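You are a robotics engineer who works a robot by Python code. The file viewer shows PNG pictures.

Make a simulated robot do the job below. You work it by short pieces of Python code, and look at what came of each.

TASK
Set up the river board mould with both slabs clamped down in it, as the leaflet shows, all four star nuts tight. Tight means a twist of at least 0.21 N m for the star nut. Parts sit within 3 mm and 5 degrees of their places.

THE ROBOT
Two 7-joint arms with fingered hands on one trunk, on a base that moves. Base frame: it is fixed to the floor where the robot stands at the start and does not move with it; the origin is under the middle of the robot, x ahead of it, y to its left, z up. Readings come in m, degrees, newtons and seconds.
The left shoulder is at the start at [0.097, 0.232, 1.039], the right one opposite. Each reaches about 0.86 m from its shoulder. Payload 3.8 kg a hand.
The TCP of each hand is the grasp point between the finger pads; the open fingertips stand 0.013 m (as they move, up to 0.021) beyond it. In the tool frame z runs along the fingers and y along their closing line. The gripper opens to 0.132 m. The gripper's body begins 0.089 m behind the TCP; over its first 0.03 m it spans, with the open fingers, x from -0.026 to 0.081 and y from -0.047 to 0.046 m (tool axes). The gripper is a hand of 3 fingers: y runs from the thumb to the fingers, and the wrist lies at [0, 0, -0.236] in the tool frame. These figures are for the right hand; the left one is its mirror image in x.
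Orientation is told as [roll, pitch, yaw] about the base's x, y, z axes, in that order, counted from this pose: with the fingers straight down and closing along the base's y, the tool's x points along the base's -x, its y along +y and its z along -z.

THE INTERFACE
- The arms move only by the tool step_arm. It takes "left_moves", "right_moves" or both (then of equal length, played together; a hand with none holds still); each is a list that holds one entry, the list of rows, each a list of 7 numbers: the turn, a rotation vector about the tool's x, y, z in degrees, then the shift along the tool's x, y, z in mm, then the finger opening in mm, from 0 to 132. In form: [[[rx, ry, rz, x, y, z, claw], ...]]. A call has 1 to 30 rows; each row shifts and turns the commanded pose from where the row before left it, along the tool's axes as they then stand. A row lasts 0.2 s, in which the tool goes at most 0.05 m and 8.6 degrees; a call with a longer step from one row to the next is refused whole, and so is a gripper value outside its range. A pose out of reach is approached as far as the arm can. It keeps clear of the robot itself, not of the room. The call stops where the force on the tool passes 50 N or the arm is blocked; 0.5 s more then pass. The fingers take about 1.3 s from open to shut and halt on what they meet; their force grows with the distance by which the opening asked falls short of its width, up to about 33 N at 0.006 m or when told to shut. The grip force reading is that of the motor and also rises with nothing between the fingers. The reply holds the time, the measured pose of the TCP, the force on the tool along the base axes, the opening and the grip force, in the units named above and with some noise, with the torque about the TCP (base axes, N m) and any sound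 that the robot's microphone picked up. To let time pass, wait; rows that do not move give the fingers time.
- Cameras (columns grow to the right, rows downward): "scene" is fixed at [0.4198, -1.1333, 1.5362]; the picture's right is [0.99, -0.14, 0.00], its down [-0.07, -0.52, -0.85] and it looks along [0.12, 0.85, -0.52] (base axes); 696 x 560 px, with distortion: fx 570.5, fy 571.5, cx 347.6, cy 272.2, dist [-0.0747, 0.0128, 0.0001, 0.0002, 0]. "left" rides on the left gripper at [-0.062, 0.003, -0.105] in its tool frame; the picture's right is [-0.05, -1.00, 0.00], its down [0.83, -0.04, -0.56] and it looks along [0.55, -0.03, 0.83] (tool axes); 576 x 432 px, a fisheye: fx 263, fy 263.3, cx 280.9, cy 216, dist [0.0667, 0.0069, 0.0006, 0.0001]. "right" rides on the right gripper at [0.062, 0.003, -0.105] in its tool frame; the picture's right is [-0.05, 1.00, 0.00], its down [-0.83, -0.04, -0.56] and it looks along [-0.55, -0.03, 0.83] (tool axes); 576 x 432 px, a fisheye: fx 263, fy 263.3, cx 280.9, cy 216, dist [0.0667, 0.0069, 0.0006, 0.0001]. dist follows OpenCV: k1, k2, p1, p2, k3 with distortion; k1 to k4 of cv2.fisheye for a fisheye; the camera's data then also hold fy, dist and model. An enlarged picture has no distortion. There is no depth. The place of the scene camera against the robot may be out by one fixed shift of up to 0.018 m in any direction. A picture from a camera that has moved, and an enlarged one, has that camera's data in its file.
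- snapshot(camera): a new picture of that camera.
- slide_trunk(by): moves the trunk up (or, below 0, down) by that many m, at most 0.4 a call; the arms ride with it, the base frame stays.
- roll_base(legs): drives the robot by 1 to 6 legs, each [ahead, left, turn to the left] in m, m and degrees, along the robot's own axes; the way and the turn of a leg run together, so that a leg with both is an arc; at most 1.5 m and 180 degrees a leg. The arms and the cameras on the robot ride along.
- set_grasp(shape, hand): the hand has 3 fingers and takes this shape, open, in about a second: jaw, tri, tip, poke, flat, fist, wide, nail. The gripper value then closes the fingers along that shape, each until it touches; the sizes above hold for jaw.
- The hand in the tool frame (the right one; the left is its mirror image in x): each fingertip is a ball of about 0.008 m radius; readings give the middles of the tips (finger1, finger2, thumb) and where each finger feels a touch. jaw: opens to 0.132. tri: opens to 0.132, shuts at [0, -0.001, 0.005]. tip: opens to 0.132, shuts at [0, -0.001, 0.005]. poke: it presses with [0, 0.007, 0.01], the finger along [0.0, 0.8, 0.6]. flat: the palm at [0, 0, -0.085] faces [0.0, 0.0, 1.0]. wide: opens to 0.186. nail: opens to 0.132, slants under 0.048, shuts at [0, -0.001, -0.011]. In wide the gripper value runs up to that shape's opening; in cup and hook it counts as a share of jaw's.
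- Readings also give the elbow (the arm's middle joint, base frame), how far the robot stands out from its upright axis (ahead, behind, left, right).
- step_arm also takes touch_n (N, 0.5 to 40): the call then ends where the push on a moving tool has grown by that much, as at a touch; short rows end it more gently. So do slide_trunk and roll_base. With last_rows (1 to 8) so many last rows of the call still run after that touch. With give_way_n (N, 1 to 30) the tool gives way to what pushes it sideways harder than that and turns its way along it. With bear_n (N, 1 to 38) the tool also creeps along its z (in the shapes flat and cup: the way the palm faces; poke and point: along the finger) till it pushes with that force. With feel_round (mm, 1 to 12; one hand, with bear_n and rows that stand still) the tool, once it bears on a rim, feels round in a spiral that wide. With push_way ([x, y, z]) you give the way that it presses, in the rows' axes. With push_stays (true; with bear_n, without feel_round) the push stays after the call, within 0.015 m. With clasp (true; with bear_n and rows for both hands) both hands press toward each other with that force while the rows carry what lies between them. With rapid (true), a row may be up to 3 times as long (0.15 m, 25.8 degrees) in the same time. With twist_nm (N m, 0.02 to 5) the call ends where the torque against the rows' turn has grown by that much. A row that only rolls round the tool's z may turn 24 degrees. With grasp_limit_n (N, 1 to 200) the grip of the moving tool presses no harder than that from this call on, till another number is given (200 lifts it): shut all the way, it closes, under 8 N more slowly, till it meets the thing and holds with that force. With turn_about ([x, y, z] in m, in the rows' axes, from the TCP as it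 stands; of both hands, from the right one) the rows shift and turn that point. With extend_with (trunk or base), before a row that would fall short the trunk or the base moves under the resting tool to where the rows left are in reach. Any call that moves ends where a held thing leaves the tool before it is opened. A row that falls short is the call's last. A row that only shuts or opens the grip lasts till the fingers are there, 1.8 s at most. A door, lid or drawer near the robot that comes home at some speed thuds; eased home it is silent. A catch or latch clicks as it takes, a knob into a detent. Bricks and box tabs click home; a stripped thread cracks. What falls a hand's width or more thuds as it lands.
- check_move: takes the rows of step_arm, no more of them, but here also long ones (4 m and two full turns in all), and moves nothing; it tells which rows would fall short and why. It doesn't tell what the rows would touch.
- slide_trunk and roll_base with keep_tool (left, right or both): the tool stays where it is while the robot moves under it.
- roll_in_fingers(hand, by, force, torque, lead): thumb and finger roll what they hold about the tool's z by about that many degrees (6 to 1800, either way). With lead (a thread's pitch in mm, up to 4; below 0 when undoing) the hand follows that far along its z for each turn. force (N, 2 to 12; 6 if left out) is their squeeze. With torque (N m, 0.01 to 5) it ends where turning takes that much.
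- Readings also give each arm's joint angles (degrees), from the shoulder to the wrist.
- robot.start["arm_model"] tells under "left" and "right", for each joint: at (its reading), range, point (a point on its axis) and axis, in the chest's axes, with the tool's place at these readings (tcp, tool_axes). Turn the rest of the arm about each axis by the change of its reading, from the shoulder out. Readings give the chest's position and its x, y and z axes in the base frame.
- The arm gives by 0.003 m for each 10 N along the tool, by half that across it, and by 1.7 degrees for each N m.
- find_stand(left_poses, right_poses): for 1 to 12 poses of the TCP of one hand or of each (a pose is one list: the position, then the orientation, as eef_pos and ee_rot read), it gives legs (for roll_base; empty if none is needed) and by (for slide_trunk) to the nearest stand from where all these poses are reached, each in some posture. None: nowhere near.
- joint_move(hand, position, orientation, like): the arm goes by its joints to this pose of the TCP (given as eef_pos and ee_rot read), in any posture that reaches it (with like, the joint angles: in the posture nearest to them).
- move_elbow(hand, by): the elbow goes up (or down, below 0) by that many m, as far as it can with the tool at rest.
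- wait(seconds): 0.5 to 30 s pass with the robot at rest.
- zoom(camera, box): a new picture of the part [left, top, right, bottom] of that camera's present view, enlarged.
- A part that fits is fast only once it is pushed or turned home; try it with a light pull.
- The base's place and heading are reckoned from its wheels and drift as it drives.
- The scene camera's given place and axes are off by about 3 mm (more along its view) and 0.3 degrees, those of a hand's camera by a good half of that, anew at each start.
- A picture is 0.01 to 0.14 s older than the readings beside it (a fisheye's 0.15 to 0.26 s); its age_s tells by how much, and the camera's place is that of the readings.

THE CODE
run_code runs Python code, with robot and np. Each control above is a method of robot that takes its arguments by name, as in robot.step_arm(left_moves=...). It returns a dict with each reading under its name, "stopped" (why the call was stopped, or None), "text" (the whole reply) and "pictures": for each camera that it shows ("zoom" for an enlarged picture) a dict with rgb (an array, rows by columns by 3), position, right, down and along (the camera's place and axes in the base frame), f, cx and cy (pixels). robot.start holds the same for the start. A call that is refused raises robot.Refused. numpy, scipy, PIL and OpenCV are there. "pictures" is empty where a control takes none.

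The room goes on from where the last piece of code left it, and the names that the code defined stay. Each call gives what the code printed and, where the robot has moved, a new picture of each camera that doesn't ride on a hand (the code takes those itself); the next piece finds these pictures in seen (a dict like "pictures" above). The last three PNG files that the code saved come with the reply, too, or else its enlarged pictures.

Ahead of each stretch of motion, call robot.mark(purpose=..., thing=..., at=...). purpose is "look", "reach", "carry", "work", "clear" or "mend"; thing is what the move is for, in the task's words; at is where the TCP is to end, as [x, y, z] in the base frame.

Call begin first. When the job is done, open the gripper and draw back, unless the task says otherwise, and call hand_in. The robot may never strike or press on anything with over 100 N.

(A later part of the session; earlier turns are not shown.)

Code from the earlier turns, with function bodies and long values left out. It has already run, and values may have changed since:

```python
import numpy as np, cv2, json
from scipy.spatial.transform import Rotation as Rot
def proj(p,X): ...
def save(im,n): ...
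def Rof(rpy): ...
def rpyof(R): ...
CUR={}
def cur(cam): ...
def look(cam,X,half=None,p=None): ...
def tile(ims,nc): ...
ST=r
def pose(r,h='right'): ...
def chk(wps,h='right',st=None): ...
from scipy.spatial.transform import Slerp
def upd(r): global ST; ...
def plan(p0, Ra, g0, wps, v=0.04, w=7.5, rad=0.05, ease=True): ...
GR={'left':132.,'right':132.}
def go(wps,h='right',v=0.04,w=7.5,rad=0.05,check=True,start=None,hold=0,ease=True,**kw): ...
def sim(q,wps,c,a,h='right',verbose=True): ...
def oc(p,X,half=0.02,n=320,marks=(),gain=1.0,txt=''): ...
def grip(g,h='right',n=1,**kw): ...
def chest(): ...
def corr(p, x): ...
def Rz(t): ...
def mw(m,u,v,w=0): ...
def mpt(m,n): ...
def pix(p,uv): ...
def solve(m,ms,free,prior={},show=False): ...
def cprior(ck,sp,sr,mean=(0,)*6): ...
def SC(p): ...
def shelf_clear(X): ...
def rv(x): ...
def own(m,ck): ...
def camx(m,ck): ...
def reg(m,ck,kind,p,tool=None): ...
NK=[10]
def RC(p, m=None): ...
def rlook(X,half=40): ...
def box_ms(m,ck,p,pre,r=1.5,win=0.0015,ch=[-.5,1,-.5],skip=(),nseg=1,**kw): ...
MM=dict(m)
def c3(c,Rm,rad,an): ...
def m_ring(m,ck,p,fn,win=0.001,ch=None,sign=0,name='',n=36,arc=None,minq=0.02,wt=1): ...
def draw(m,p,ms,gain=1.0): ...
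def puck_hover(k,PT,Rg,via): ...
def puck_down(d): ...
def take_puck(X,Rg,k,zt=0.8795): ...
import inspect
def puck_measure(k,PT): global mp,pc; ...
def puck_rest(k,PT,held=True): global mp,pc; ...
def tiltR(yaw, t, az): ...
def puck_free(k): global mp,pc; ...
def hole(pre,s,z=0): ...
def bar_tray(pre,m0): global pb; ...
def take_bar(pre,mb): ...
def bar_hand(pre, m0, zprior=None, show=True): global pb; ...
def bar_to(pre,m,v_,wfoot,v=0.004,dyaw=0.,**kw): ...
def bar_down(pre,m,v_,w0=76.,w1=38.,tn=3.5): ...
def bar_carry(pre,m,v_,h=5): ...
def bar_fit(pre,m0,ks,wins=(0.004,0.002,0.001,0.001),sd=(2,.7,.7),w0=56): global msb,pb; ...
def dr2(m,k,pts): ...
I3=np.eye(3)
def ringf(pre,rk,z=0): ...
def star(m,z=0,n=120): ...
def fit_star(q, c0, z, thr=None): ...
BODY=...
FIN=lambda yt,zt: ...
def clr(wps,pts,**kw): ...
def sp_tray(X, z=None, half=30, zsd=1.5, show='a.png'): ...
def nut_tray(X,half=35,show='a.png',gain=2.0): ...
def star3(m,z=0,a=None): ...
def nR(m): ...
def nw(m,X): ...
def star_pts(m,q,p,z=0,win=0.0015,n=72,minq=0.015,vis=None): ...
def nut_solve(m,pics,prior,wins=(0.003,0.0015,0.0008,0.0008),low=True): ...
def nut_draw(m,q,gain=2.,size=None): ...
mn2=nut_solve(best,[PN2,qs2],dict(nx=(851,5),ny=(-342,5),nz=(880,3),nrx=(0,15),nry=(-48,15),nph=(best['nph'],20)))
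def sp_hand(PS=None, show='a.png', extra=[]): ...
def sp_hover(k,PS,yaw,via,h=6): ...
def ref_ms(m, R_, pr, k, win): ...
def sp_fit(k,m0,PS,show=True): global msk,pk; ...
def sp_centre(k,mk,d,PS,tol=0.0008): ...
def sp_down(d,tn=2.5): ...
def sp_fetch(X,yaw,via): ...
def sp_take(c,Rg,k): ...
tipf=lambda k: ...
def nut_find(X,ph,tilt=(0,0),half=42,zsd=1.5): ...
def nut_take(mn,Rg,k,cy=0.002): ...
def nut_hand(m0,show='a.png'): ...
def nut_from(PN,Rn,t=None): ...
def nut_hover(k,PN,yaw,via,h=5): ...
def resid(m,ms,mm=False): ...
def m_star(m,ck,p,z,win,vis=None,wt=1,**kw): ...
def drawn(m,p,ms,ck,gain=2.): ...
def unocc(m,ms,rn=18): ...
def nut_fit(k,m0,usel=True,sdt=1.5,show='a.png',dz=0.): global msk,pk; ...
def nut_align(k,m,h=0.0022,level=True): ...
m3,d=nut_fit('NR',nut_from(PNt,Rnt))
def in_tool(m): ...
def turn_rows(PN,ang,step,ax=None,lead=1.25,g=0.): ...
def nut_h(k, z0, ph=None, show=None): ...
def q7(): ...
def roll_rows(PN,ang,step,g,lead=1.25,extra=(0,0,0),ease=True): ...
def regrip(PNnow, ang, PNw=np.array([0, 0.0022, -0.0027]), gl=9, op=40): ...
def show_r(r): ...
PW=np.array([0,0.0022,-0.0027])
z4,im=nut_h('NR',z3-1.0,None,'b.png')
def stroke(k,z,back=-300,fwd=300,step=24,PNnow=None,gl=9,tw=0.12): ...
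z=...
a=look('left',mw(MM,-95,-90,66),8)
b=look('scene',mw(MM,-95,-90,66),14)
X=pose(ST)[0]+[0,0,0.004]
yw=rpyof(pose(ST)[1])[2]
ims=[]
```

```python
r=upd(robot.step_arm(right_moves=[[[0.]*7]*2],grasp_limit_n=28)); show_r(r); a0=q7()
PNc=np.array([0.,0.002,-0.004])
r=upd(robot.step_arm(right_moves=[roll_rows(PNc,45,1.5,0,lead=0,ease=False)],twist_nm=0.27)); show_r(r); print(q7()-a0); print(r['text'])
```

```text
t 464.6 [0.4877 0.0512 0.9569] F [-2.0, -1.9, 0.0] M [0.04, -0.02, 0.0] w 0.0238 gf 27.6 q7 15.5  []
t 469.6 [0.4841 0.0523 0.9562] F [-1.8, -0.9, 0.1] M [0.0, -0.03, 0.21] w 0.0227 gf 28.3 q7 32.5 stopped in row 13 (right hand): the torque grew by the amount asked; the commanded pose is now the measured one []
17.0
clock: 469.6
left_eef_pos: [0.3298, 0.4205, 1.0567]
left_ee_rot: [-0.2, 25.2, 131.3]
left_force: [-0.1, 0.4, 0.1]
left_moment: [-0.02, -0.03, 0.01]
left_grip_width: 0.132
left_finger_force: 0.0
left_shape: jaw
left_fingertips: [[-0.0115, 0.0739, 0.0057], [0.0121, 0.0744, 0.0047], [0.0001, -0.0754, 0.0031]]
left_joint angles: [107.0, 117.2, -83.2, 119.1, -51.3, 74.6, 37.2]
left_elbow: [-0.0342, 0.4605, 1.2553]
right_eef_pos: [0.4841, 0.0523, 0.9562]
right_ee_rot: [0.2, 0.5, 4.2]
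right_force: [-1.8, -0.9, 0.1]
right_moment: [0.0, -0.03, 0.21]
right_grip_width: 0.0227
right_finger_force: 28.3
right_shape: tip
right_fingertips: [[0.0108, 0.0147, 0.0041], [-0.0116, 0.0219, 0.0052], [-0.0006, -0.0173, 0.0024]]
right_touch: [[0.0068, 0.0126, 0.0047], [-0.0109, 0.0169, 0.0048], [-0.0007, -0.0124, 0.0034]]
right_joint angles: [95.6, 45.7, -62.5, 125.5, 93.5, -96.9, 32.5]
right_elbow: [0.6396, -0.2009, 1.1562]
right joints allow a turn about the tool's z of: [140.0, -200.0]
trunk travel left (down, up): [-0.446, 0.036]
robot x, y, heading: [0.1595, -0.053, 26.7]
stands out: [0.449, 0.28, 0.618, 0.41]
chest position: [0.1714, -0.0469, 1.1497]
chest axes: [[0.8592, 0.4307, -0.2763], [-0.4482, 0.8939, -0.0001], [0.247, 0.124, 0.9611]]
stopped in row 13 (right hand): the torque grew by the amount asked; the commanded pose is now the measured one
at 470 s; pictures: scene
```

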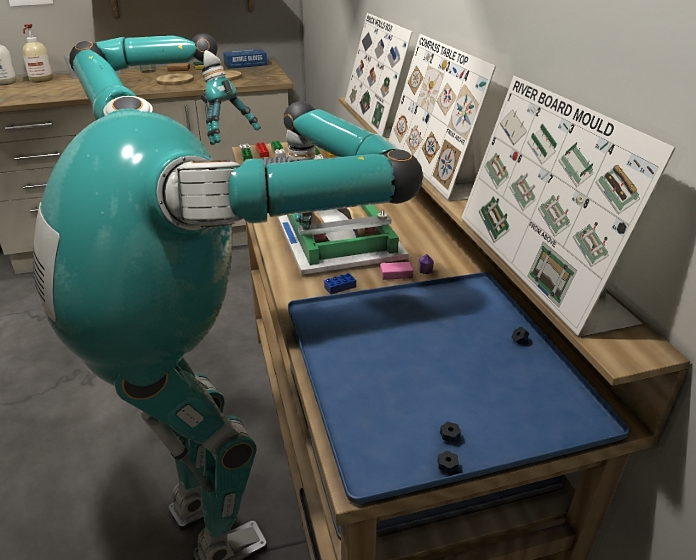

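```python
def nut_rel(z=-0.004,show='a.png'):
    # nut between the fingers: hole first, then the lobes' angle
    t=pose(ST); m=dict(MM); NK[0]+=1; R_='R%d'%NK[0]; reg(m,R_,'right',cur('right')); X=t[0]+t[1]@np.array([0,0.002,z]); p=look('right',X,62,RC(CUR['right']))
    m.update(nx=X[0]*1000,ny=X[1]*1000,nz=X[2]*1000,nrx=0.,nry=0.,nph=0.); holef=lambda m:(nw(m,[0,0,0]),nR(m),0.0043); z0=m['nz']
    q=corr(p,camx(m,R_)); G=oc(q,X,0.008,81,[],1.0).astype(float).mean(2); G=np.log(G+8)
    yy,xx=np.mgrid[-25:26,-25:26]*0.2; rr=np.hypot(xx,yy); K=((rr>4.4)&(rr<5.0))/((rr>4.4)&(rr<5.0)).sum()-((rr>3.4)&(rr<4.1))/((rr>3.4)&(rr<4.1)).sum()
    G=np.log(oc(q,X,0.011,111,[],1.0).astype(float).mean(2)+8); sc_=cv2.filter2D(G,-1,K)[25:-25,25:-25]; i,j=np.unravel_index(np.argmax(sc_),sc_.shape)
    m['nx']+=(30-i)*0.2; m['ny']+=(30-j)*0.2
    for win in(0.0015,0.0008): m=solve(m,m_ring(m,R_,p,holef,win,None,1,'i'),['nx','ny'])
    a=np.linspace(0,2*np.pi,90,endpoint=False); best=(-1,0)
    for ph in np.arange(0,60,2.):
        mm=dict(m,nph=ph); P=star3(mm,0,a); c=nw(m,[0,0,0]); u=(P-c)/np.linalg.norm(P-c,axis=1,keepdims=True)
        v=[np.log(pix(p,proj(q,P+u*s*0.0004))+10) for s in(-1,1)]; sc=np.sqrt(np.linalg.norm(v[0]-v[1],axis=1)).mean()
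        if sc>best[0]: best=(sc,ph)
    m['nph']=best[1]
    for win in(0.001,0.0007,0.0005):
        ms=m_ring(m,R_,p,holef,win,None,1,'i')+m_star(m,R_,p,0,win); m=solve(m,ms,['nx','ny','nph'],{'nz':(z0,3)})
    PN=t[1].T@(nw(m,[0,0,0])-t[0]); l=t[1].T@Rz(m['nph'])[:,0]; az=np.degrees(np.arctan2(l[1],l[0]))%60
    print('nut in tool',np.round(PN*1000,1),'lobe az %.1f world ph %.1f'%(az,m['nph']%60)); im=drawn(m,p,ms,R_,2.)
    if show: save(im,show)
    return PN,az,m['nph']%60,im
PNx,az,ph1,i1=nut_rel(show=None); a0=q7()
r=upd(robot.step_arm(right_moves=[roll_rows(PNc,6,1.0,0,lead=0,ease=False)+[[0.]*7]*2],twist_nm=0.14)); show_r(r); print(q7()-a0,[l for l in r['text'].split('\n') if l.startswith('right_m')])
PNx,az,ph2,i2=nut_rel(show=None); cur('scene')
save(tile([i1,i2,cv2.resize(np.clip(look('scene',mw(MM,0,-90,50),70)['rgb']*1.5,0,255).astype(np.uint8),(576,464))],3),'a.png')
```

```text
nut in tool [-4.6  3.  -3.5] lobe az 53.7 world ph 10.5
t 471.3 [0.4831 0.0505 0.9574] F [-3.1, 0.3, 0.7] M [-0.03, 0.04, 0.27] w 0.0227 gf 28.0 q7 38.4  []
5.899999999999999 ['right_mean force: [-3.04, 0.79, -0.3]', 'right_moment: [-0.03, 0.04, 0.27]']
nut in tool [-4.8  3.2 -3.6] lobe az 50.0 world ph 8.3
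at 471 s; pictures: scene, a.png
```

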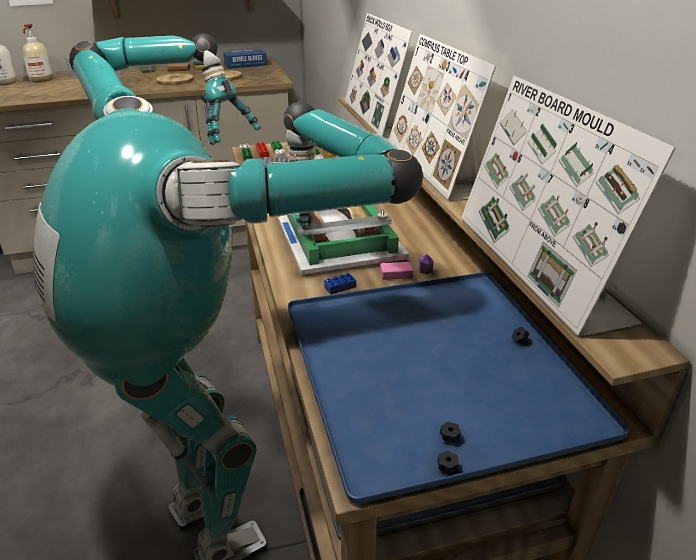

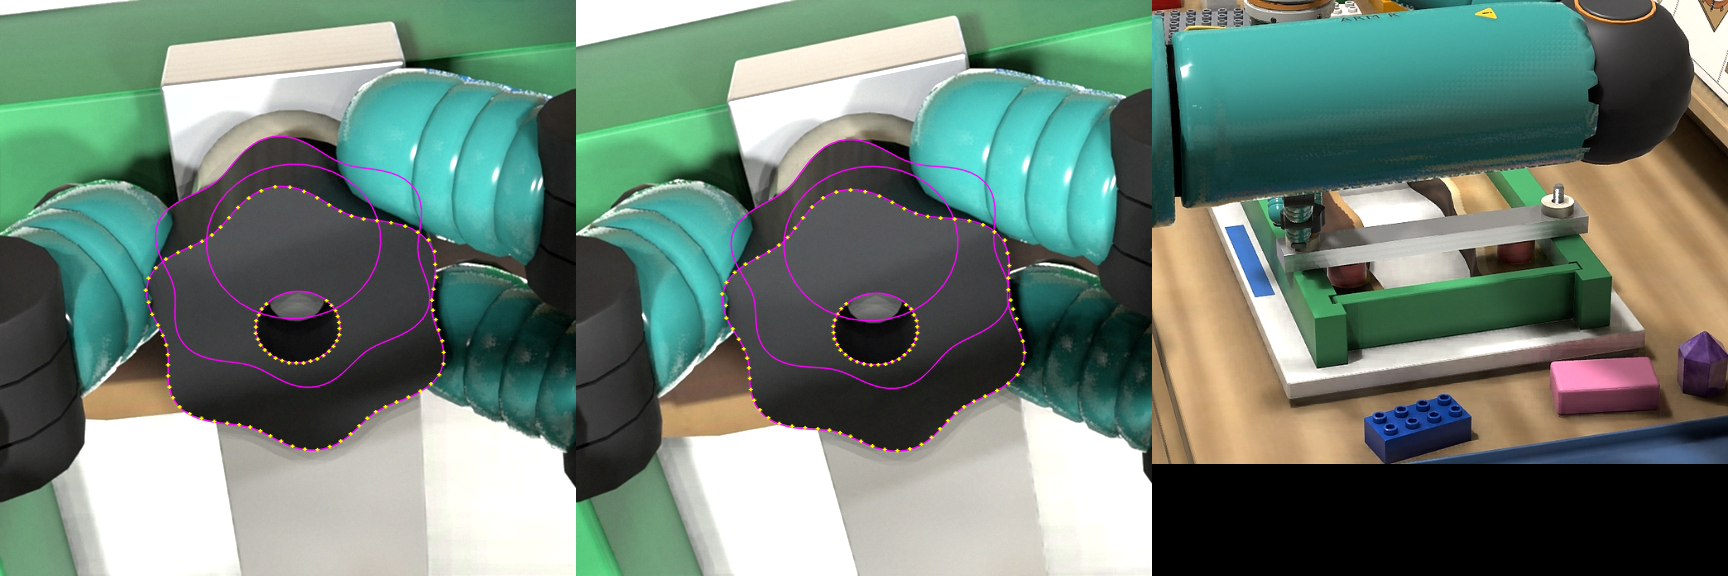

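```python
def lcal(show=None,wins=(0.005,0.003,0.0015,0.001)):
    m=dict(MM); NK[0]+=1; L='L%d'%NK[0]; reg(m,L,'left',cur('left'))
    ps=[look('left',mw(m,-110,130,30),70),look('left',mw(m,90,130,30),50),look('left',mw(m,-110,-110,30),45),look('left',mw(m,60,-90,45),40)]
    for win in wins:
        ms=[]
        for i,p in enumerate(ps):
            ms+=box_ms(m,L,p,'F' if i<2 else 'E',0.3,win,None)
            if i<3: ms+=[dict(e,wt=0.5) for e in box_ms(m,L,p,'B' if i==1 else 'A',1.5,win) if e['name'][0]!='x']
        m=solve(m,ms,[],cprior(L,2.5,.25))
    x=own(m,L); print('left camera moved',np.round(x,2)); u=own(MM,'L')
    new=np.r_[u[:3]+x[:3],Rot.from_matrix(rv(x[3:])@rv(u[3:])).as_rotvec(degrees=True)]
    if show: save(tile([cv2.resize(draw(m,p,ms,1.3),(480,480)) for p in ps],4),show)
    MM.update({'L.'+k:float(v) for k,v in zip('xyzabc',new)})
lcal('a.png'); z,im=nut_h('NR',960.8,8.,'b.png')
ax2=nR(mn2)[:,2]; Rn2=nR(mn2)
for j in range(6):
    lob=Rn2@Rz(mn2['nph']+60*j)[:,0]; zt=-ax2; yt=-lob; Rt=np.c_[np.cross(yt,zt),yt,zt]
    g=nw(mn2,[0,0,0])-Rt@[0,0.002,-0.001]
    tips=g+np.array([[0.012,0.029,0.005],[-0.012,0.029,0.005],[0,-0.030,0.004],[0.012,0.021,0.005],[-0.012,0.021,0.005]])@Rt.T
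    B=g+np.array(BODY)@Rt.T; Fg=g+np.array([(x,s*y,z) for x in(-0.024,0.024) for s in(1,) for y,z in((0.05,-0.02),(0.058,-0.045))]+[(x,-y,z) for x in(-0.012,0.012) for y,z in((0.05,-0.02),(0.058,-0.045))])@Rt.T
    print(j,'rpy',np.round(rpyof(Rt)),'tips above floor',np.round((tips[:,2]-0.862)*1000,1),'body low %.0f knuckle low %.0f shelf %.0f'%((B[:,2].min()-0.862)*1000,(Fg[:,2].min()-0.862)*1000,shelf_clear(np.r_[B,Fg]).min()*1000))
```

```text
left camera moved [-1.33  0.56 -3.97 -0.23  0.13  0.09]
NR top w 81.05  ph 5.1
0 rpy [-44. -11.  76.] tips above floor [-5.3 -0.9 38.2  0.2  4.6] body low 51 knuckle low -4 shelf 6
1 rpy [-36.  30. 122.] tips above floor [ 8.  -4.1 32.3 12.  -0.1] body low 45 knuckle low -3 shelf -2
2 rpy [  15.   43. -162.] tips above floor [28.8 12.3 10.3 27.3 10.8] body low 51 knuckle low 15 shelf -14
3 rpy [  44.   11. -104.] tips above floor [36.3 31.9 -5.8 30.8 26.4] body low 48 knuckle low -5 shelf 13
4 rpy [ 36. -30. -58.] tips above floor [23.  35.1  0.1 19.  31.1] body low 27 knuckle low 1 shelf 8
5 rpy [-15. -43.  18.] tips above floor [ 2.2 18.7 22.1  3.7 20.2] body low 22 knuckle low 8 shelf 20
at 471 s; pictures: a.png, b.png
```

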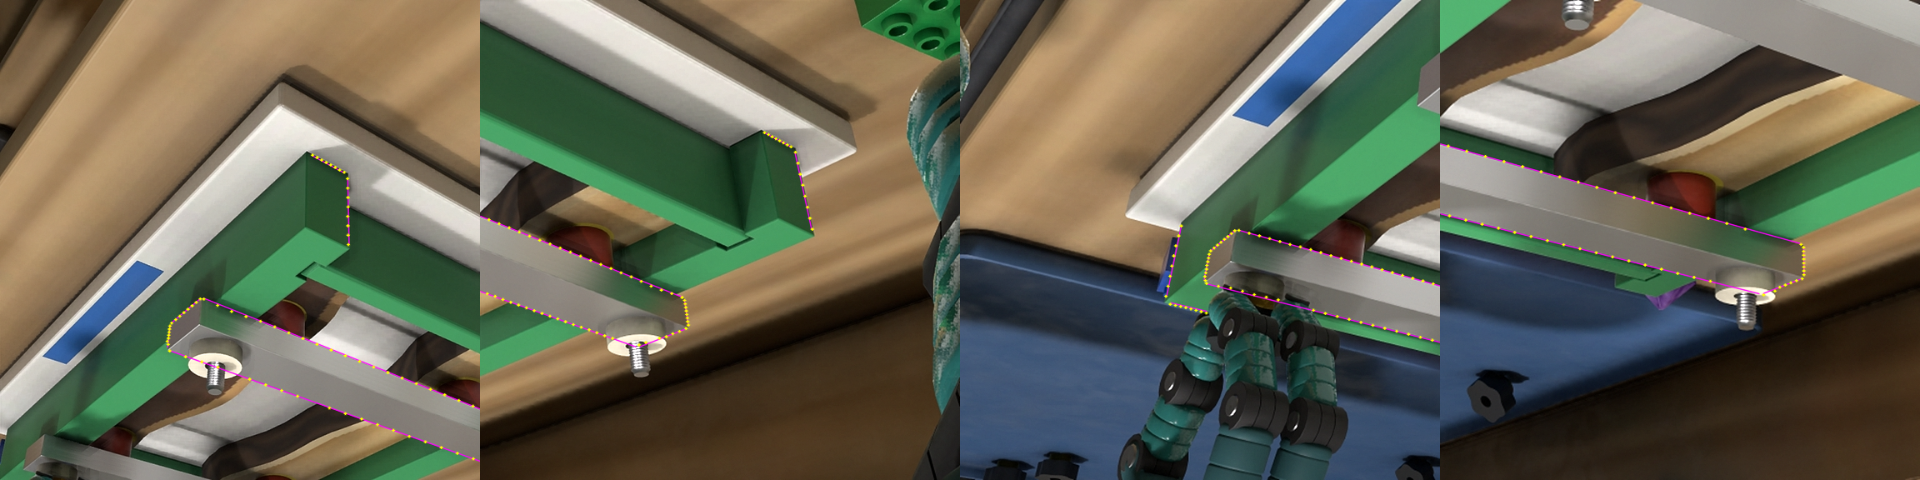

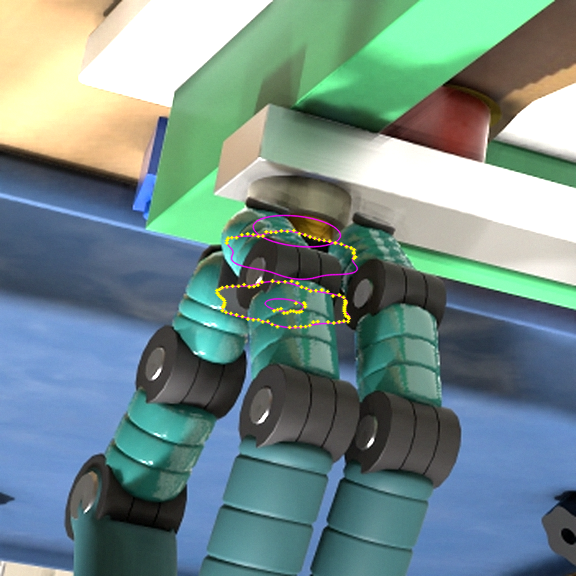

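```python
def n2_pose(mn,roll,zt=0.0,cy=0.0005):
    Rn=nR(mn); lob=Rn@Rz(mn['nph']+300+roll)[:,0]; zt_=-Rn[:,2]; yt=-lob; Rt=np.c_[np.cross(yt,zt_),yt,zt_]
    return nw(mn,[0,0,0])-Rt@[0,cy,zt],Rt
KN=np.array([(x,y,z) for x in(-0.024,0.024) for y,z in((0.05,-0.02),(0.058,-0.045))]+[(x,-y,z) for x in(-0.012,0.012) for y,z in((0.05,-0.02),(0.058,-0.045))])
p0,R0=pose(ST)
for roll in (-35,-30,-27,-24,-20,20,30):
    g,Rt=n2_pose(mn2,roll)
    tips=g+np.array([[0.012,0.029,0.005],[-0.012,0.029,0.005],[0,-0.030,0.004],[0.012,0.021,0.005],[0,-0.022,0.004]])@Rt.T
    B=g+np.array(BODY)@Rt.T; Fg=g+KN@Rt.T
    print(roll,'rpy',np.round(rpyof(Rt)),'tips',np.round((tips[:,2]-0.862)*1000,1),'body low %.0f knuckle low %.0f shelf %.0f'%((B[:,2].min()-0.862)*1000,(Fg[:,2].min()-0.862)*1000,shelf_clear(np.r_[B,Fg]).min()*1000),chk([((p0[0],p0[1],1.0),R0),((0.68,-0.25,0.97),Rt),(g-Rt[:,2]*0.04,Rt),(g,Rt)])[:40])
```

```text
-35 rpy [ 19. -42. -31.] tips [15.1 31.1  9.5 13.1 11.4] body low 22 knuckle low 13 shelf 9 right hand would fall short: row 2, 3 (r
-30 rpy [ 15. -43. -24.] tips [13.1 29.7 11.3 11.7 12.8] body low 22 knuckle low 16 shelf 10 right hand would fall short: row 2, 3 (r
-27 rpy [ 12. -44. -20.] tips [12.  28.7 12.4 10.8 13.6] body low 22 knuckle low 18 shelf 10 right hand would fall short: row 2, 3 (r
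-24 rpy [  9. -45. -16.] tips [10.9 27.8 13.5 10.  14.4] body low 22 knuckle low 20 shelf 11 right hand would fall short: row 2, 3 (r
-20 rpy [  5. -45. -10.] tips [ 9.4 26.4 15.   8.9 15.5] body low 23 knuckle low 20 shelf 13 right hand would fall short: row 2, 3 (r
20 rpy [-30. -36.  42.] tips [-2.5 11.5 29.4  0.8 26.1] body low 25 knuckle low -1 shelf 12 right hand would fall short: row 2, 3 (r
30 rpy [-36. -30.  52.] tips [-4.2  7.8 32.3 -0.2 28.2] body low 29 knuckle low -3 shelf 9 right hand would fall short: row 2, 3 (r
at 471 s; pictures: scene
```

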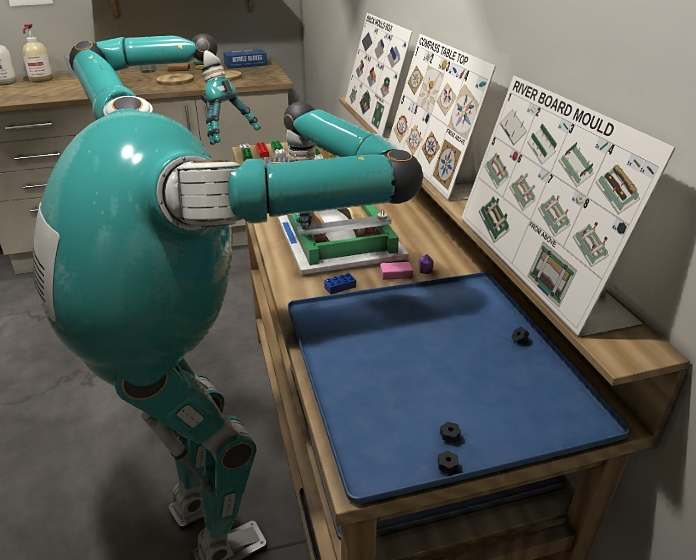

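```python
g,Rt=n2_pose(mn2,-29); p,R=pose(ST)
def slerp(A,B,f): return Slerp([0,1],Rot.from_matrix(np.array([A,B])))(f).as_matrix()
wps=[((p[0],p[1],0.992),R,44),((0.68,-0.17,0.99),slerp(R,Rt,0.15),44),((0.775,-0.315,0.945),slerp(R,Rt,0.7),44),(g-Rt[:,2]*0.032,Rt,44)]
rows=plan(p,R,42,wps,0.04,7.5,[0.02,0.07,0.03]); print(len(rows),robot.check_move(right_moves=[rows])['text'][:400])
print(clr(wps,BODY+[tuple(x) for x in KN]+[(0,0,0.015)],rad=[0.02,0.07,0.03]))
c,a=chest(); q=np.array(ST['right_joint angles'] if 'right_joint angles' in ST else ST['right_joint_angles'],float)
sim(q,[(w[0],w[1]) for w in wps]+[(g,Rt)],c,a)
```

```text
16 every row is in reach
right fingertips at the last pose, as now bent (base frame): [[0.83, -0.326, 0.899], [0.848, -0.326, 0.916], [0.83, -0.36, 0.903]]
[0.266, 0.254, 0.233, 0.211, 0.19, 0.168, 0.146, 0.124, 0.104, 0.085, 0.069, 0.054, 0.038, 0.028, 0.021, 0.026]
      [0.48 0.05 0.99] [ 99.  47. -59. 125.  99. -99.  39.] 0.0 [ 0.64 -0.2   1.18]
      [ 0.68 -0.17  0.99] [ 77.  95. -50. 122.  97. -89. -10.] 0.0 [ 0.55 -0.45  1.21]
      [ 0.78 -0.32  0.94] [ 60. 118. -62. 124.  69. -48.  -7.] 0.0 [ 0.46 -0.51  1.27]
      [ 0.83 -0.34  0.9 ] [ 54. 111. -69. 118.  35. -42.  20.] 0.0 [ 0.49 -0.5   1.24]
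      [ 0.86 -0.34  0.88] [ 54. 106. -69. 112.  34. -40.  19.] 0.0 [ 0.5  -0.5   1.22]
at 471 s; pictures: scene
```

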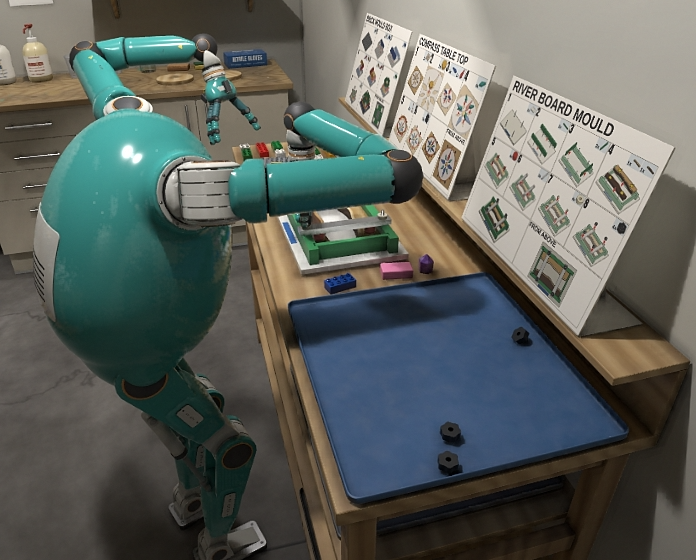

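```python
robot.mark(purpose='clear',thing='star nut',at=[float(p[0]),float(p[1]),0.99]); grip(43); p,R=pose(ST)
robot.mark(purpose='reach',thing='star nut',at=[float(x) for x in g])
wps[0]=((p[0],p[1],0.992),R,44)
r=go(wps,v=0.04,rad=[0.015,0.07,0.03],hold=2)
if r:
    cur('right'); q=rlook(nw(mn2,[0,0,0]),45)
    mn=nut_solve(dict(mn2),[q],dict(nx=(mn2['nx'],5),ny=(mn2['ny'],5),nz=(mn2['nz'],4),nrx=(mn2['nrx'],1.5),nry=(mn2['nry'],1.5),nph=(mn2['nph'],5)),wins=(0.004,0.003,0.0015,0.0008,0.0008))
    print('lowest',star3(mn,-12)[:,2].min())
    save(tile([nut_draw(mn,q,1.5),CUR['right']['rgb']],2),'a.png')
    lcal(); z,im=nut_h('NR',960.8,8.,'b.png')
```

```text
t 472.5 pos [0.4841 0.0509 0.9578] rot [0.1, 0.7, -2.2] F [-0.1, -0.3, 0.5] M [0.01, 0.03, 0.01] w 0.0438 gf 0.0 q [95.5, 45.9, -62.5, 125.5, 93.6, -96.7, 38.8] stopped: None
   > right joints allow a turn about the tool's z of: [130.0, -210.0]
   tips [[0.012, 0.0298, 0.0056], [-0.0126, 0.0298, 0.0055], [-0.0001, -0.0314, 0.0045]]
t 476.2 pos [ 0.8342 -0.3421  0.9069] rot [13.6, -43.7, -22.4] F [0.2, 0.0, 1.2] M [0.04, 0.0, 0.01] w 0.0437 gf 0.0 q [50.5, 109.9, -65.0, 117.1, 35.0, -41.4, 19.3] stopped: None
   > right joints allow a turn about the tool's z of: [150.0, -190.0]
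nx=855.94(0.29)  ny=-343.27(0.06)  nz=883.77(0.14)  nrx=-3.10(0.59)  nry=-45.95(0.45)  nph=-18.85(0.50)
lowest 0.8642330050002139
left camera moved [ 0.45 -0.47 -0.2  -0.01  0.01  0.  ]
NR top w 80.95  ph 9.4
at 476 s; pictures: scene, a.png, b.png
```

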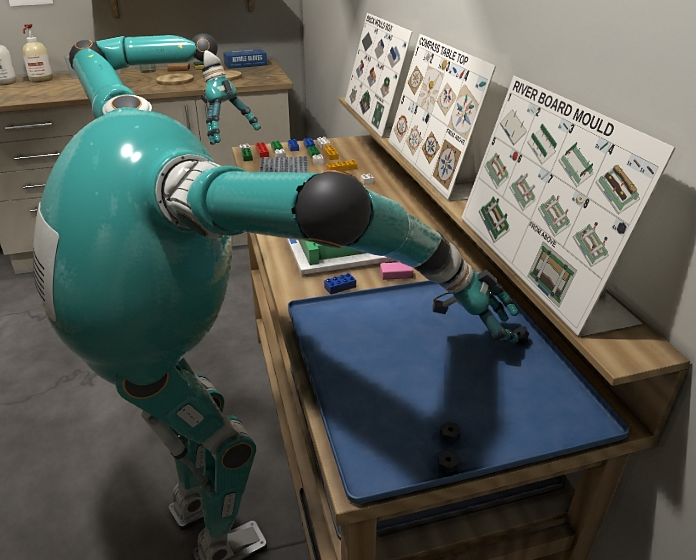

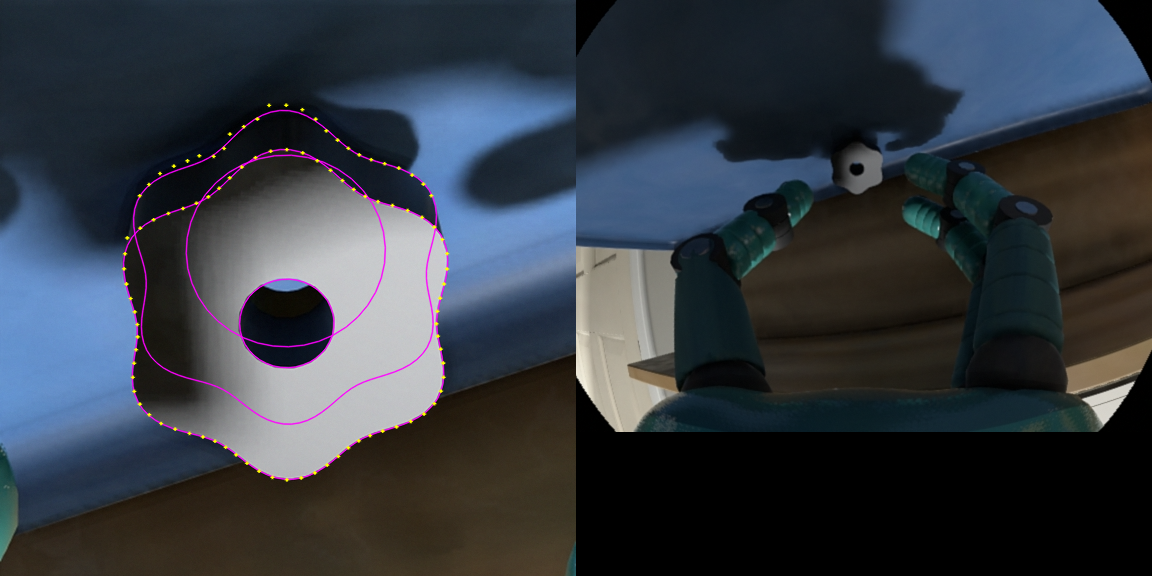

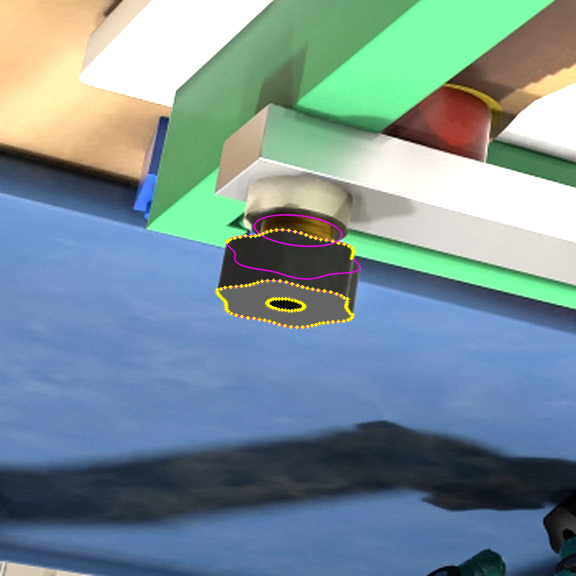

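```python
g,Rt=n2_pose(mn,-29,zt=-0.0003,cy=0.0)
r=go([(g-Rt[:,2]*0.014,Rt,42),(g,Rt,40)],v=0.006,rad=0.004,touch_n=2,hold=1)
print('short by',(pose(ST)[0]-g)@-Rt[:,2]*1000)
mh,PNx,Rnx=nut_hand(mn)
```

```text
t 478.1 pos [ 0.8564 -0.3418  0.8841] rot [13.9, -44.7, -23.7] F [0.0, -0.3, 0.0] M [-0.01, -0.01, -0.01] w 0.0414 gf 0.2 q [50.0, 104.2, -65.1, 111.5, 32.0, -42.2, 20.0] stopped: None
   > right joints allow a turn about the tool's z of: [150.0, -190.0]
short by 0.26774580543920473
nx=856.08(0.26)  ny=-342.16(0.07)  nz=882.98(0.10)  nrx=-2.78(0.56)  nry=-45.90(0.40)  nph=-18.72(0.52)
in tool [ 0.8951 -0.6155  0.5638] axis [-0.0092 -0.0087 -0.9999] lobe az 1.0137086691946422
at 478 s; pictures: scene, a.png
```

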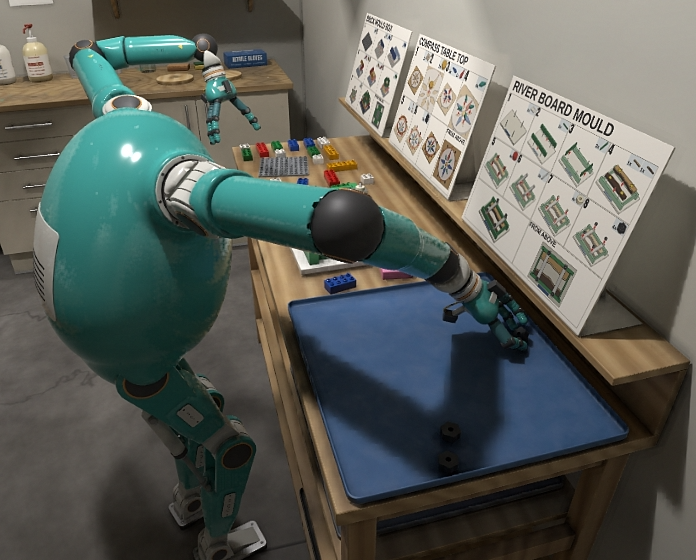

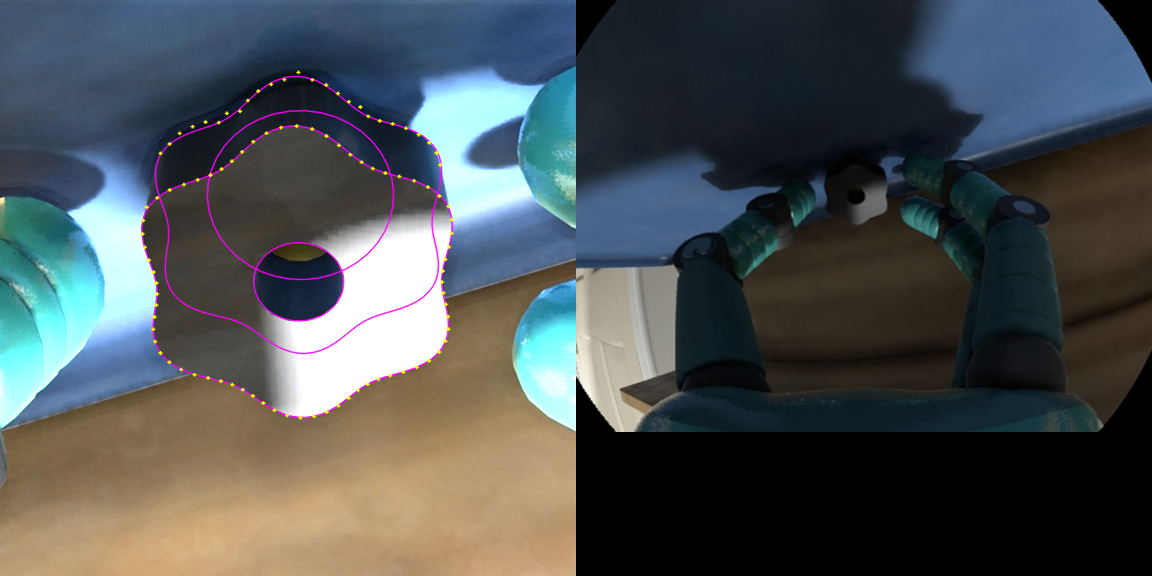

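```python
r=upd(robot.step_arm(right_moves=[[[0,0,0,0.3,-0.3,1.2,38.],[0.]*7,[0.]*7]],grasp_limit_n=16)); GR['right']=0; show_r(r); print(r.get('right_touch'))
robot.mark(purpose='carry',thing='star nut',at=[float(x) for x in mw(MM,95,-90,88)])
mh,PN,Rn=nut_hand(mh)
```

```text
t 479.8 [ 0.8556 -0.3419  0.8824] F [-0.7, -0.1, -0.4] M [0.03, 0.0, -0.03] w 0.0242 gf 16.2 q7 20.2  []
[[0.0096, 0.0138, 0.0036], [-0.0075, 0.0137, 0.0043], [-0.0014, -0.013, 0.0043]]
nx=855.63(0.26)  ny=-339.17(0.07)  nz=883.73(0.10)  nrx=-9.84(0.60)  nry=-43.59(0.37)  nph=-10.39(0.52)
in tool [-0.18    2.8518 -1.0429] axis [-0.0111  0.1081 -0.9941] lobe az 50.02802604132671
at 480 s; pictures: scene, a.png
```

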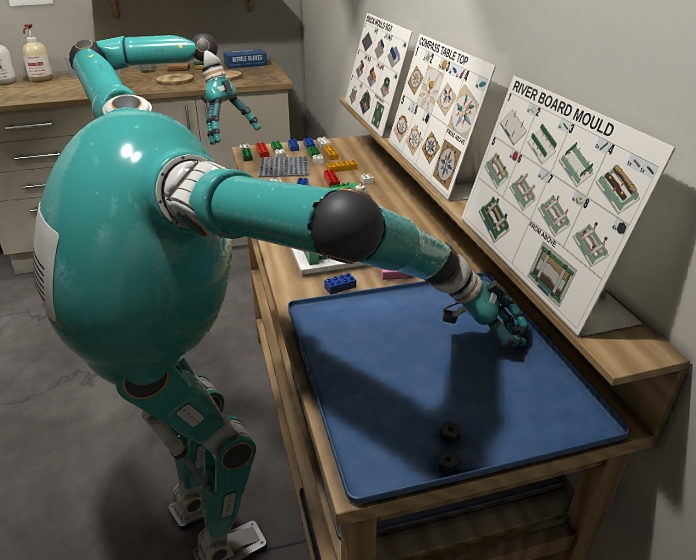

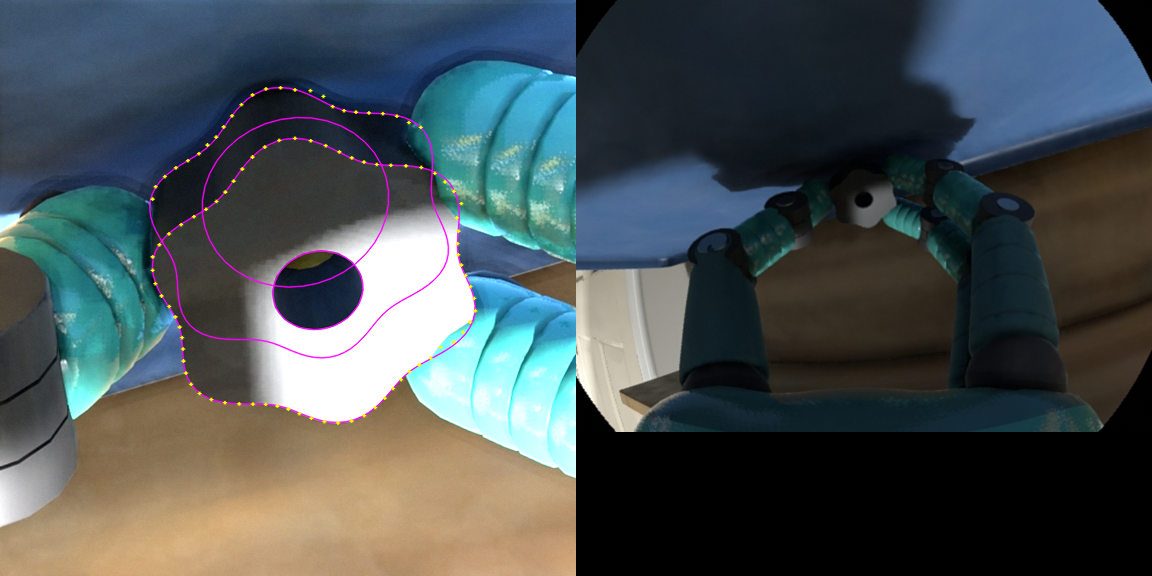

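```python
def level_R(yaw,Rn):
    R=Rof([0,0,yaw]); z=R@Rn[:,2]; ax=np.cross(z,[0,0,1.]); return Rot.from_rotvec(ax/max(np.linalg.norm(ax),1e-9)*np.arccos(np.clip(z[2],-1,1))).as_matrix()@R
p,R=pose(ST)
r=go([(p-R[:,2]*0.025+[0,0,0.004],R)],v=0.01,hold=0)
mh,PN,Rn=nut_hand(nut_from(PN,Rn))
p,R=pose(ST); Rg=level_R(152,Rn); tp=mpt(MM,'sFR')+[0,0,0.024]-Rg@PN
wps=[((0.765,-0.31,0.945),slerp(R,Rof([0,0,20]),0.45)),((0.695,-0.2,0.985),Rof([0,-5,45])),((0.675,-0.03,1.0),Rof([0,0,115])),(np.r_[tp[:2],0.997],Rg),(tp,Rg)]
print(clr(wps,BODY+[tuple(x) for x in KN]+[(0,0,0.02)],rad=[0.03,0.06,0.06,0.012],w=8.2))
rows=plan(p,R,0,[(a,b,0) for a,b in wps],0.04,8.2,[0.03,0.06,0.06,0.012]); print(len(rows),robot.check_move(right_moves=[rows[:30]])['text'][:200])
```

```text
t 481.1 pos [ 0.8389 -0.3424  0.9026] rot [13.9, -44.8, -23.7] F [0.1, 0.3, 0.1] M [0.0, 0.03, 0.01] w 0.0237 gf 16.2 q [49.9, 108.4, -64.4, 116.4, 33.1, -43.1, 21.1] stopped: None
   > right_touch: [[0.01, 0.0139, 0.0037], [-0.0081, 0.0138, 0.0031], [-0.0014, -0.0135, 0.0036]]
   > right joints allow a turn about the tool's z of: [150.0, -190.0]
nx=839.02(0.25)  ny=-339.78(0.07)  nz=903.95(0.10)  nrx=-9.95(0.58)  nry=-43.27(0.36)  nph=-10.28(0.51)
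in tool [-0.2839  2.7644 -0.9829] axis [-0.0158  0.1114 -0.9936] lobe az 49.88481513006576
[0.022, 0.027, 0.038, 0.051, 0.066, 0.075, 0.077, 0.079, 0.077, 0.074, 0.076, 0.077, 0.075, 0.073, 0.072, 0.072, 0.072, 0.07, 0.069, 0.067, 0.059, 0.048, 0.038, 0.031, 0.029]
25 every row is in reach
right fingertips at the last pose, as now bent (base frame): [[0.679, 0.061, 0.977], [0.658, 0.072, 0.978], [0.686, 0.1, 0.974]]
at 481 s; pictures: scene, a.png
```

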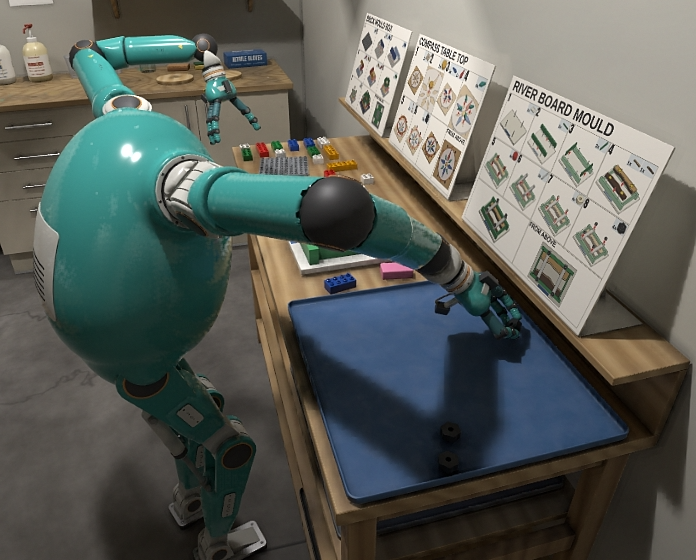

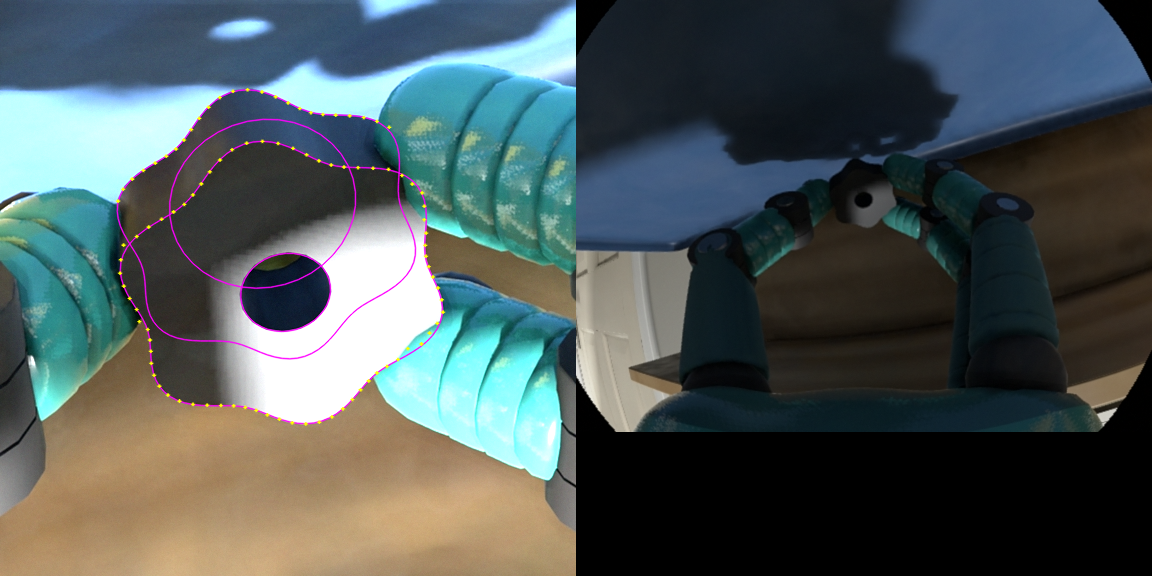

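```python
src=inspect.getsource(nut_fit).replace("nw(m,[0,0,-18])","nw(m,[0,0,-18.7])"); exec(src)
src=inspect.getsource(nut_align).replace("nw(m,[0,0,-18])","nw(m,[0,0,-18.7])"); exec(src)
r=go(wps,v=0.04,w=8.2,rad=[0.03,0.06,0.06,0.012],hold=3)
if r: lcal(); m1,d=nut_fit('FR',nut_from(PN,Rn))
```

```text
t 486.8 pos [0.6782 0.0846 0.9808] rot [6.0, -1.2, 152.0] F [0.4, -0.6, 0.2] M [0.0, 0.01, -0.01] w 0.0235 gf 16.1 q [101.4, 44.7, -66.9, 80.6, 95.4, -101.5, -157.0] stopped: None
   > right_touch: [[0.0091, 0.0137, 0.004], [-0.0081, 0.0142, 0.0043], [0.0006, -0.0131, 0.0045]]
   > right joints allow a turn about the tool's z of: [330.0, -10.0]
left camera moved [-0.08  0.2   0.03 -0.01 -0.02 -0.01]
nx=677.48(0.25)  ny=83.43(0.26)  nz=981.36(0.16)  nrx=0.36(0.40)  nry=0.62(0.33)  nph=162.89(0.46)
L98.x=-0.11(0.46)  L98.y=0.00(0.46)  L98.z=-0.02(0.44)  L98.a=0.01(0.06)  L98.b=0.01(0.06)  L98.c=-0.02(0.04)  R98.x=0.64(0.24)  R98.y=0.85(0.25)  R98.z=-0.44(0.31)  R98.a=0.10(0.13)  R98.b=0.00(0.14)  R98.c=-0.00(0.14)
hub foot to stud tip (mm) [-0.3049 -2.8984 -7.792 ]
at 487 s; pictures: scene, a.png
```

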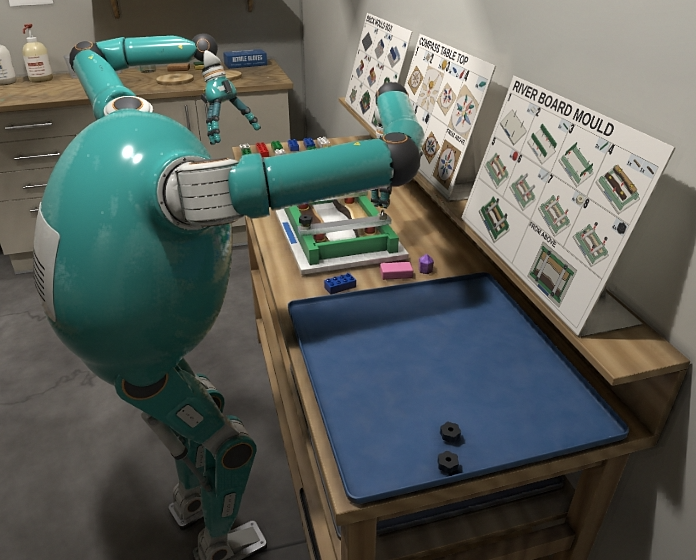

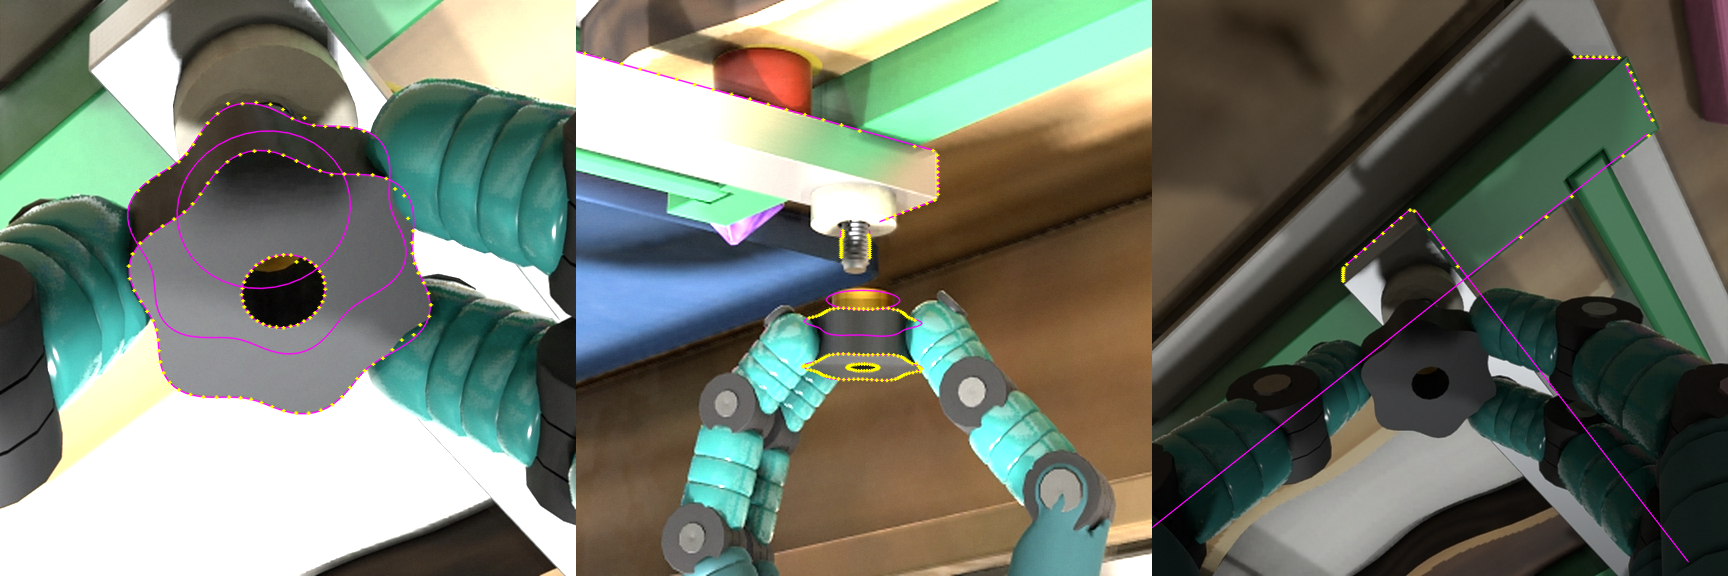

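```python
def nut_set(k,m1,d):
    m2=m1
    for i in range(2):
        if np.hypot(d[0],d[1])<0.0007 and np.hypot(m2['nrx'],m2['nry'])<1.2: break
        m0=nut_align(k,m2,level=np.hypot(m2['nrx'],m2['nry'])>1.0); m2,d=nut_fit(k,m0)
    assert np.hypot(d[0],d[1])<0.0011
    p,R=pose(ST); PNt=R.T@(nw(m2,[0,0,0])-p); Rnt=R.T@nR(m2)@Rz(m2['nph'])
    r=go([(p+[d[0],d[1],d[2]+0.001],R),(p+[d[0],d[1],d[2]-0.0095],R)],v=0.0018,rad=0.0003,touch_n=3,hold=1)
    return nut_fit(k,nut_from(PNt,Rnt),show='b.png')
m3,d=nut_set('FR',m1,d)
```

```text
t 488.5 pos [0.678  0.0814 0.9749] rot [6.0, -1.2, 151.9] F [-0.7, -0.3, -1.0] M [-0.02, 0.0, -0.01] w 0.0235 gf 16.0 q [100.6, 45.3, -66.9, 81.7, 95.1, -101.0, -156.7] stopped: None
   > right_touch: [[0.0093, 0.014, 0.0036], [-0.0086, 0.0138, 0.004], [-0.0003, -0.0125, 0.0044]]
   > right joints allow a turn about the tool's z of: [330.0, -10.0]
nx=677.12(0.24)  ny=79.36(0.26)  nz=975.52(0.16)  nrx=0.47(0.41)  nry=0.46(0.35)  nph=163.06(0.49)
L99.x=-0.09(0.46)  L99.y=-0.01(0.46)  L99.z=-0.06(0.44)  L99.a=0.01(0.06)  L99.b=0.03(0.06)  L99.c=-0.01(0.04)  R99.x=0.41(0.23)  R99.y=-0.01(0.25)  R99.z=-0.49(0.32)  R99.a=0.09(0.13)  R99.b=0.01(0.14)  R99.c=-0.00(0.14)
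hub foot to stud tip (mm) [ 0.0062  1.1384 -1.9535]
t 489.4 pos [0.6763 0.0822 0.9762] rot [6.0, -1.2, 151.9] F [1.2, -0.4, -0.1] M [-0.01, -0.03, -0.02] w 0.0235 gf 15.9 q [100.8, 45.2, -66.9, 81.6, 95.2, -101.1, -156.5] stopped: None
   > right_touch: [[0.0092, 0.0138, 0.0043], [-0.0078, 0.0141, 0.0038], [0.0002, -0.0127, 0.0044]]
   > right joints allow a turn about the tool's z of: [330.0, -10.0]
nx=676.24(0.26)  ny=80.76(0.28)  nz=976.75(0.16)  nrx=0.55(0.41)  nry=0.45(0.34)  nph=162.97(0.48)
L100.x=-0.07(0.46)  L100.y=-0.01(0.46)  L100.z=-0.09(0.44)  L100.a=0.01(0.06)  L100.b=0.03(0.06)  L100.c=-0.01(0.04)  R100.x=1.22(0.25)  R100.y=0.62(0.27)  R100.z=-0.55(0.32)  R100.a=0.12(0.14)  R100.b=-0.01(0.14)  R100.c=0.02(0.14)
hub foot to stud tip (mm) [ 0.8771 -0.2918 -3.1833]
t 491.5 pos [0.6763 0.0824 0.966 ] rot [6.0, -1.2, 151.9] F [-2.4, 1.4, -0.9] M [0.04, -0.02, -0.02] w 0.0231 gf 16.7 q [99.8, 44.9, -67.1, 81.6, 94.3, -100.3, -156.7] stopped: stopped in row 8 (right hand): the force on the tool changed by as much as was asked; the commanded pose now lies on the row's line, as far along as the tool got
   > right_touch: [[0.0095, 0.0137, 0.0043], [-0.0081, 0.0138, 0.0035], [0.0002, -0.0144, 0.0042]]
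   > right joints allow a turn about the tool's z of: [330.0, -10.0]
   > stopped in row 8 (right hand): the force on the tool changed by as much as was asked; the commanded pose now lies on the row's line, as far along as the tool got
nx=676.73(0.23)  ny=81.14(0.25)  nz=966.24(0.15)  nrx=-0.06(0.40)  nry=-0.11(0.34)  nph=162.98(0.47)
L101.x=-0.00(0.46)  L101.y=0.08(0.46)  L101.z=-0.17(0.44)  L101.a=0.03(0.06)  L101.b=0.04(0.06)  L101.c=0.02(0.05)  R101.x=1.80(0.22)  R101.y=0.54(0.24)  R101.z=-1.01(0.31)  R101.a=0.10(0.14)  R101.b=0.03(0.14)  R101.c=-0.00(0.14)
hub foot to stud tip (mm) [ 0.2085 -0.4747  7.3272]
at 492 s; pictures: scene, a.png, b.png
```

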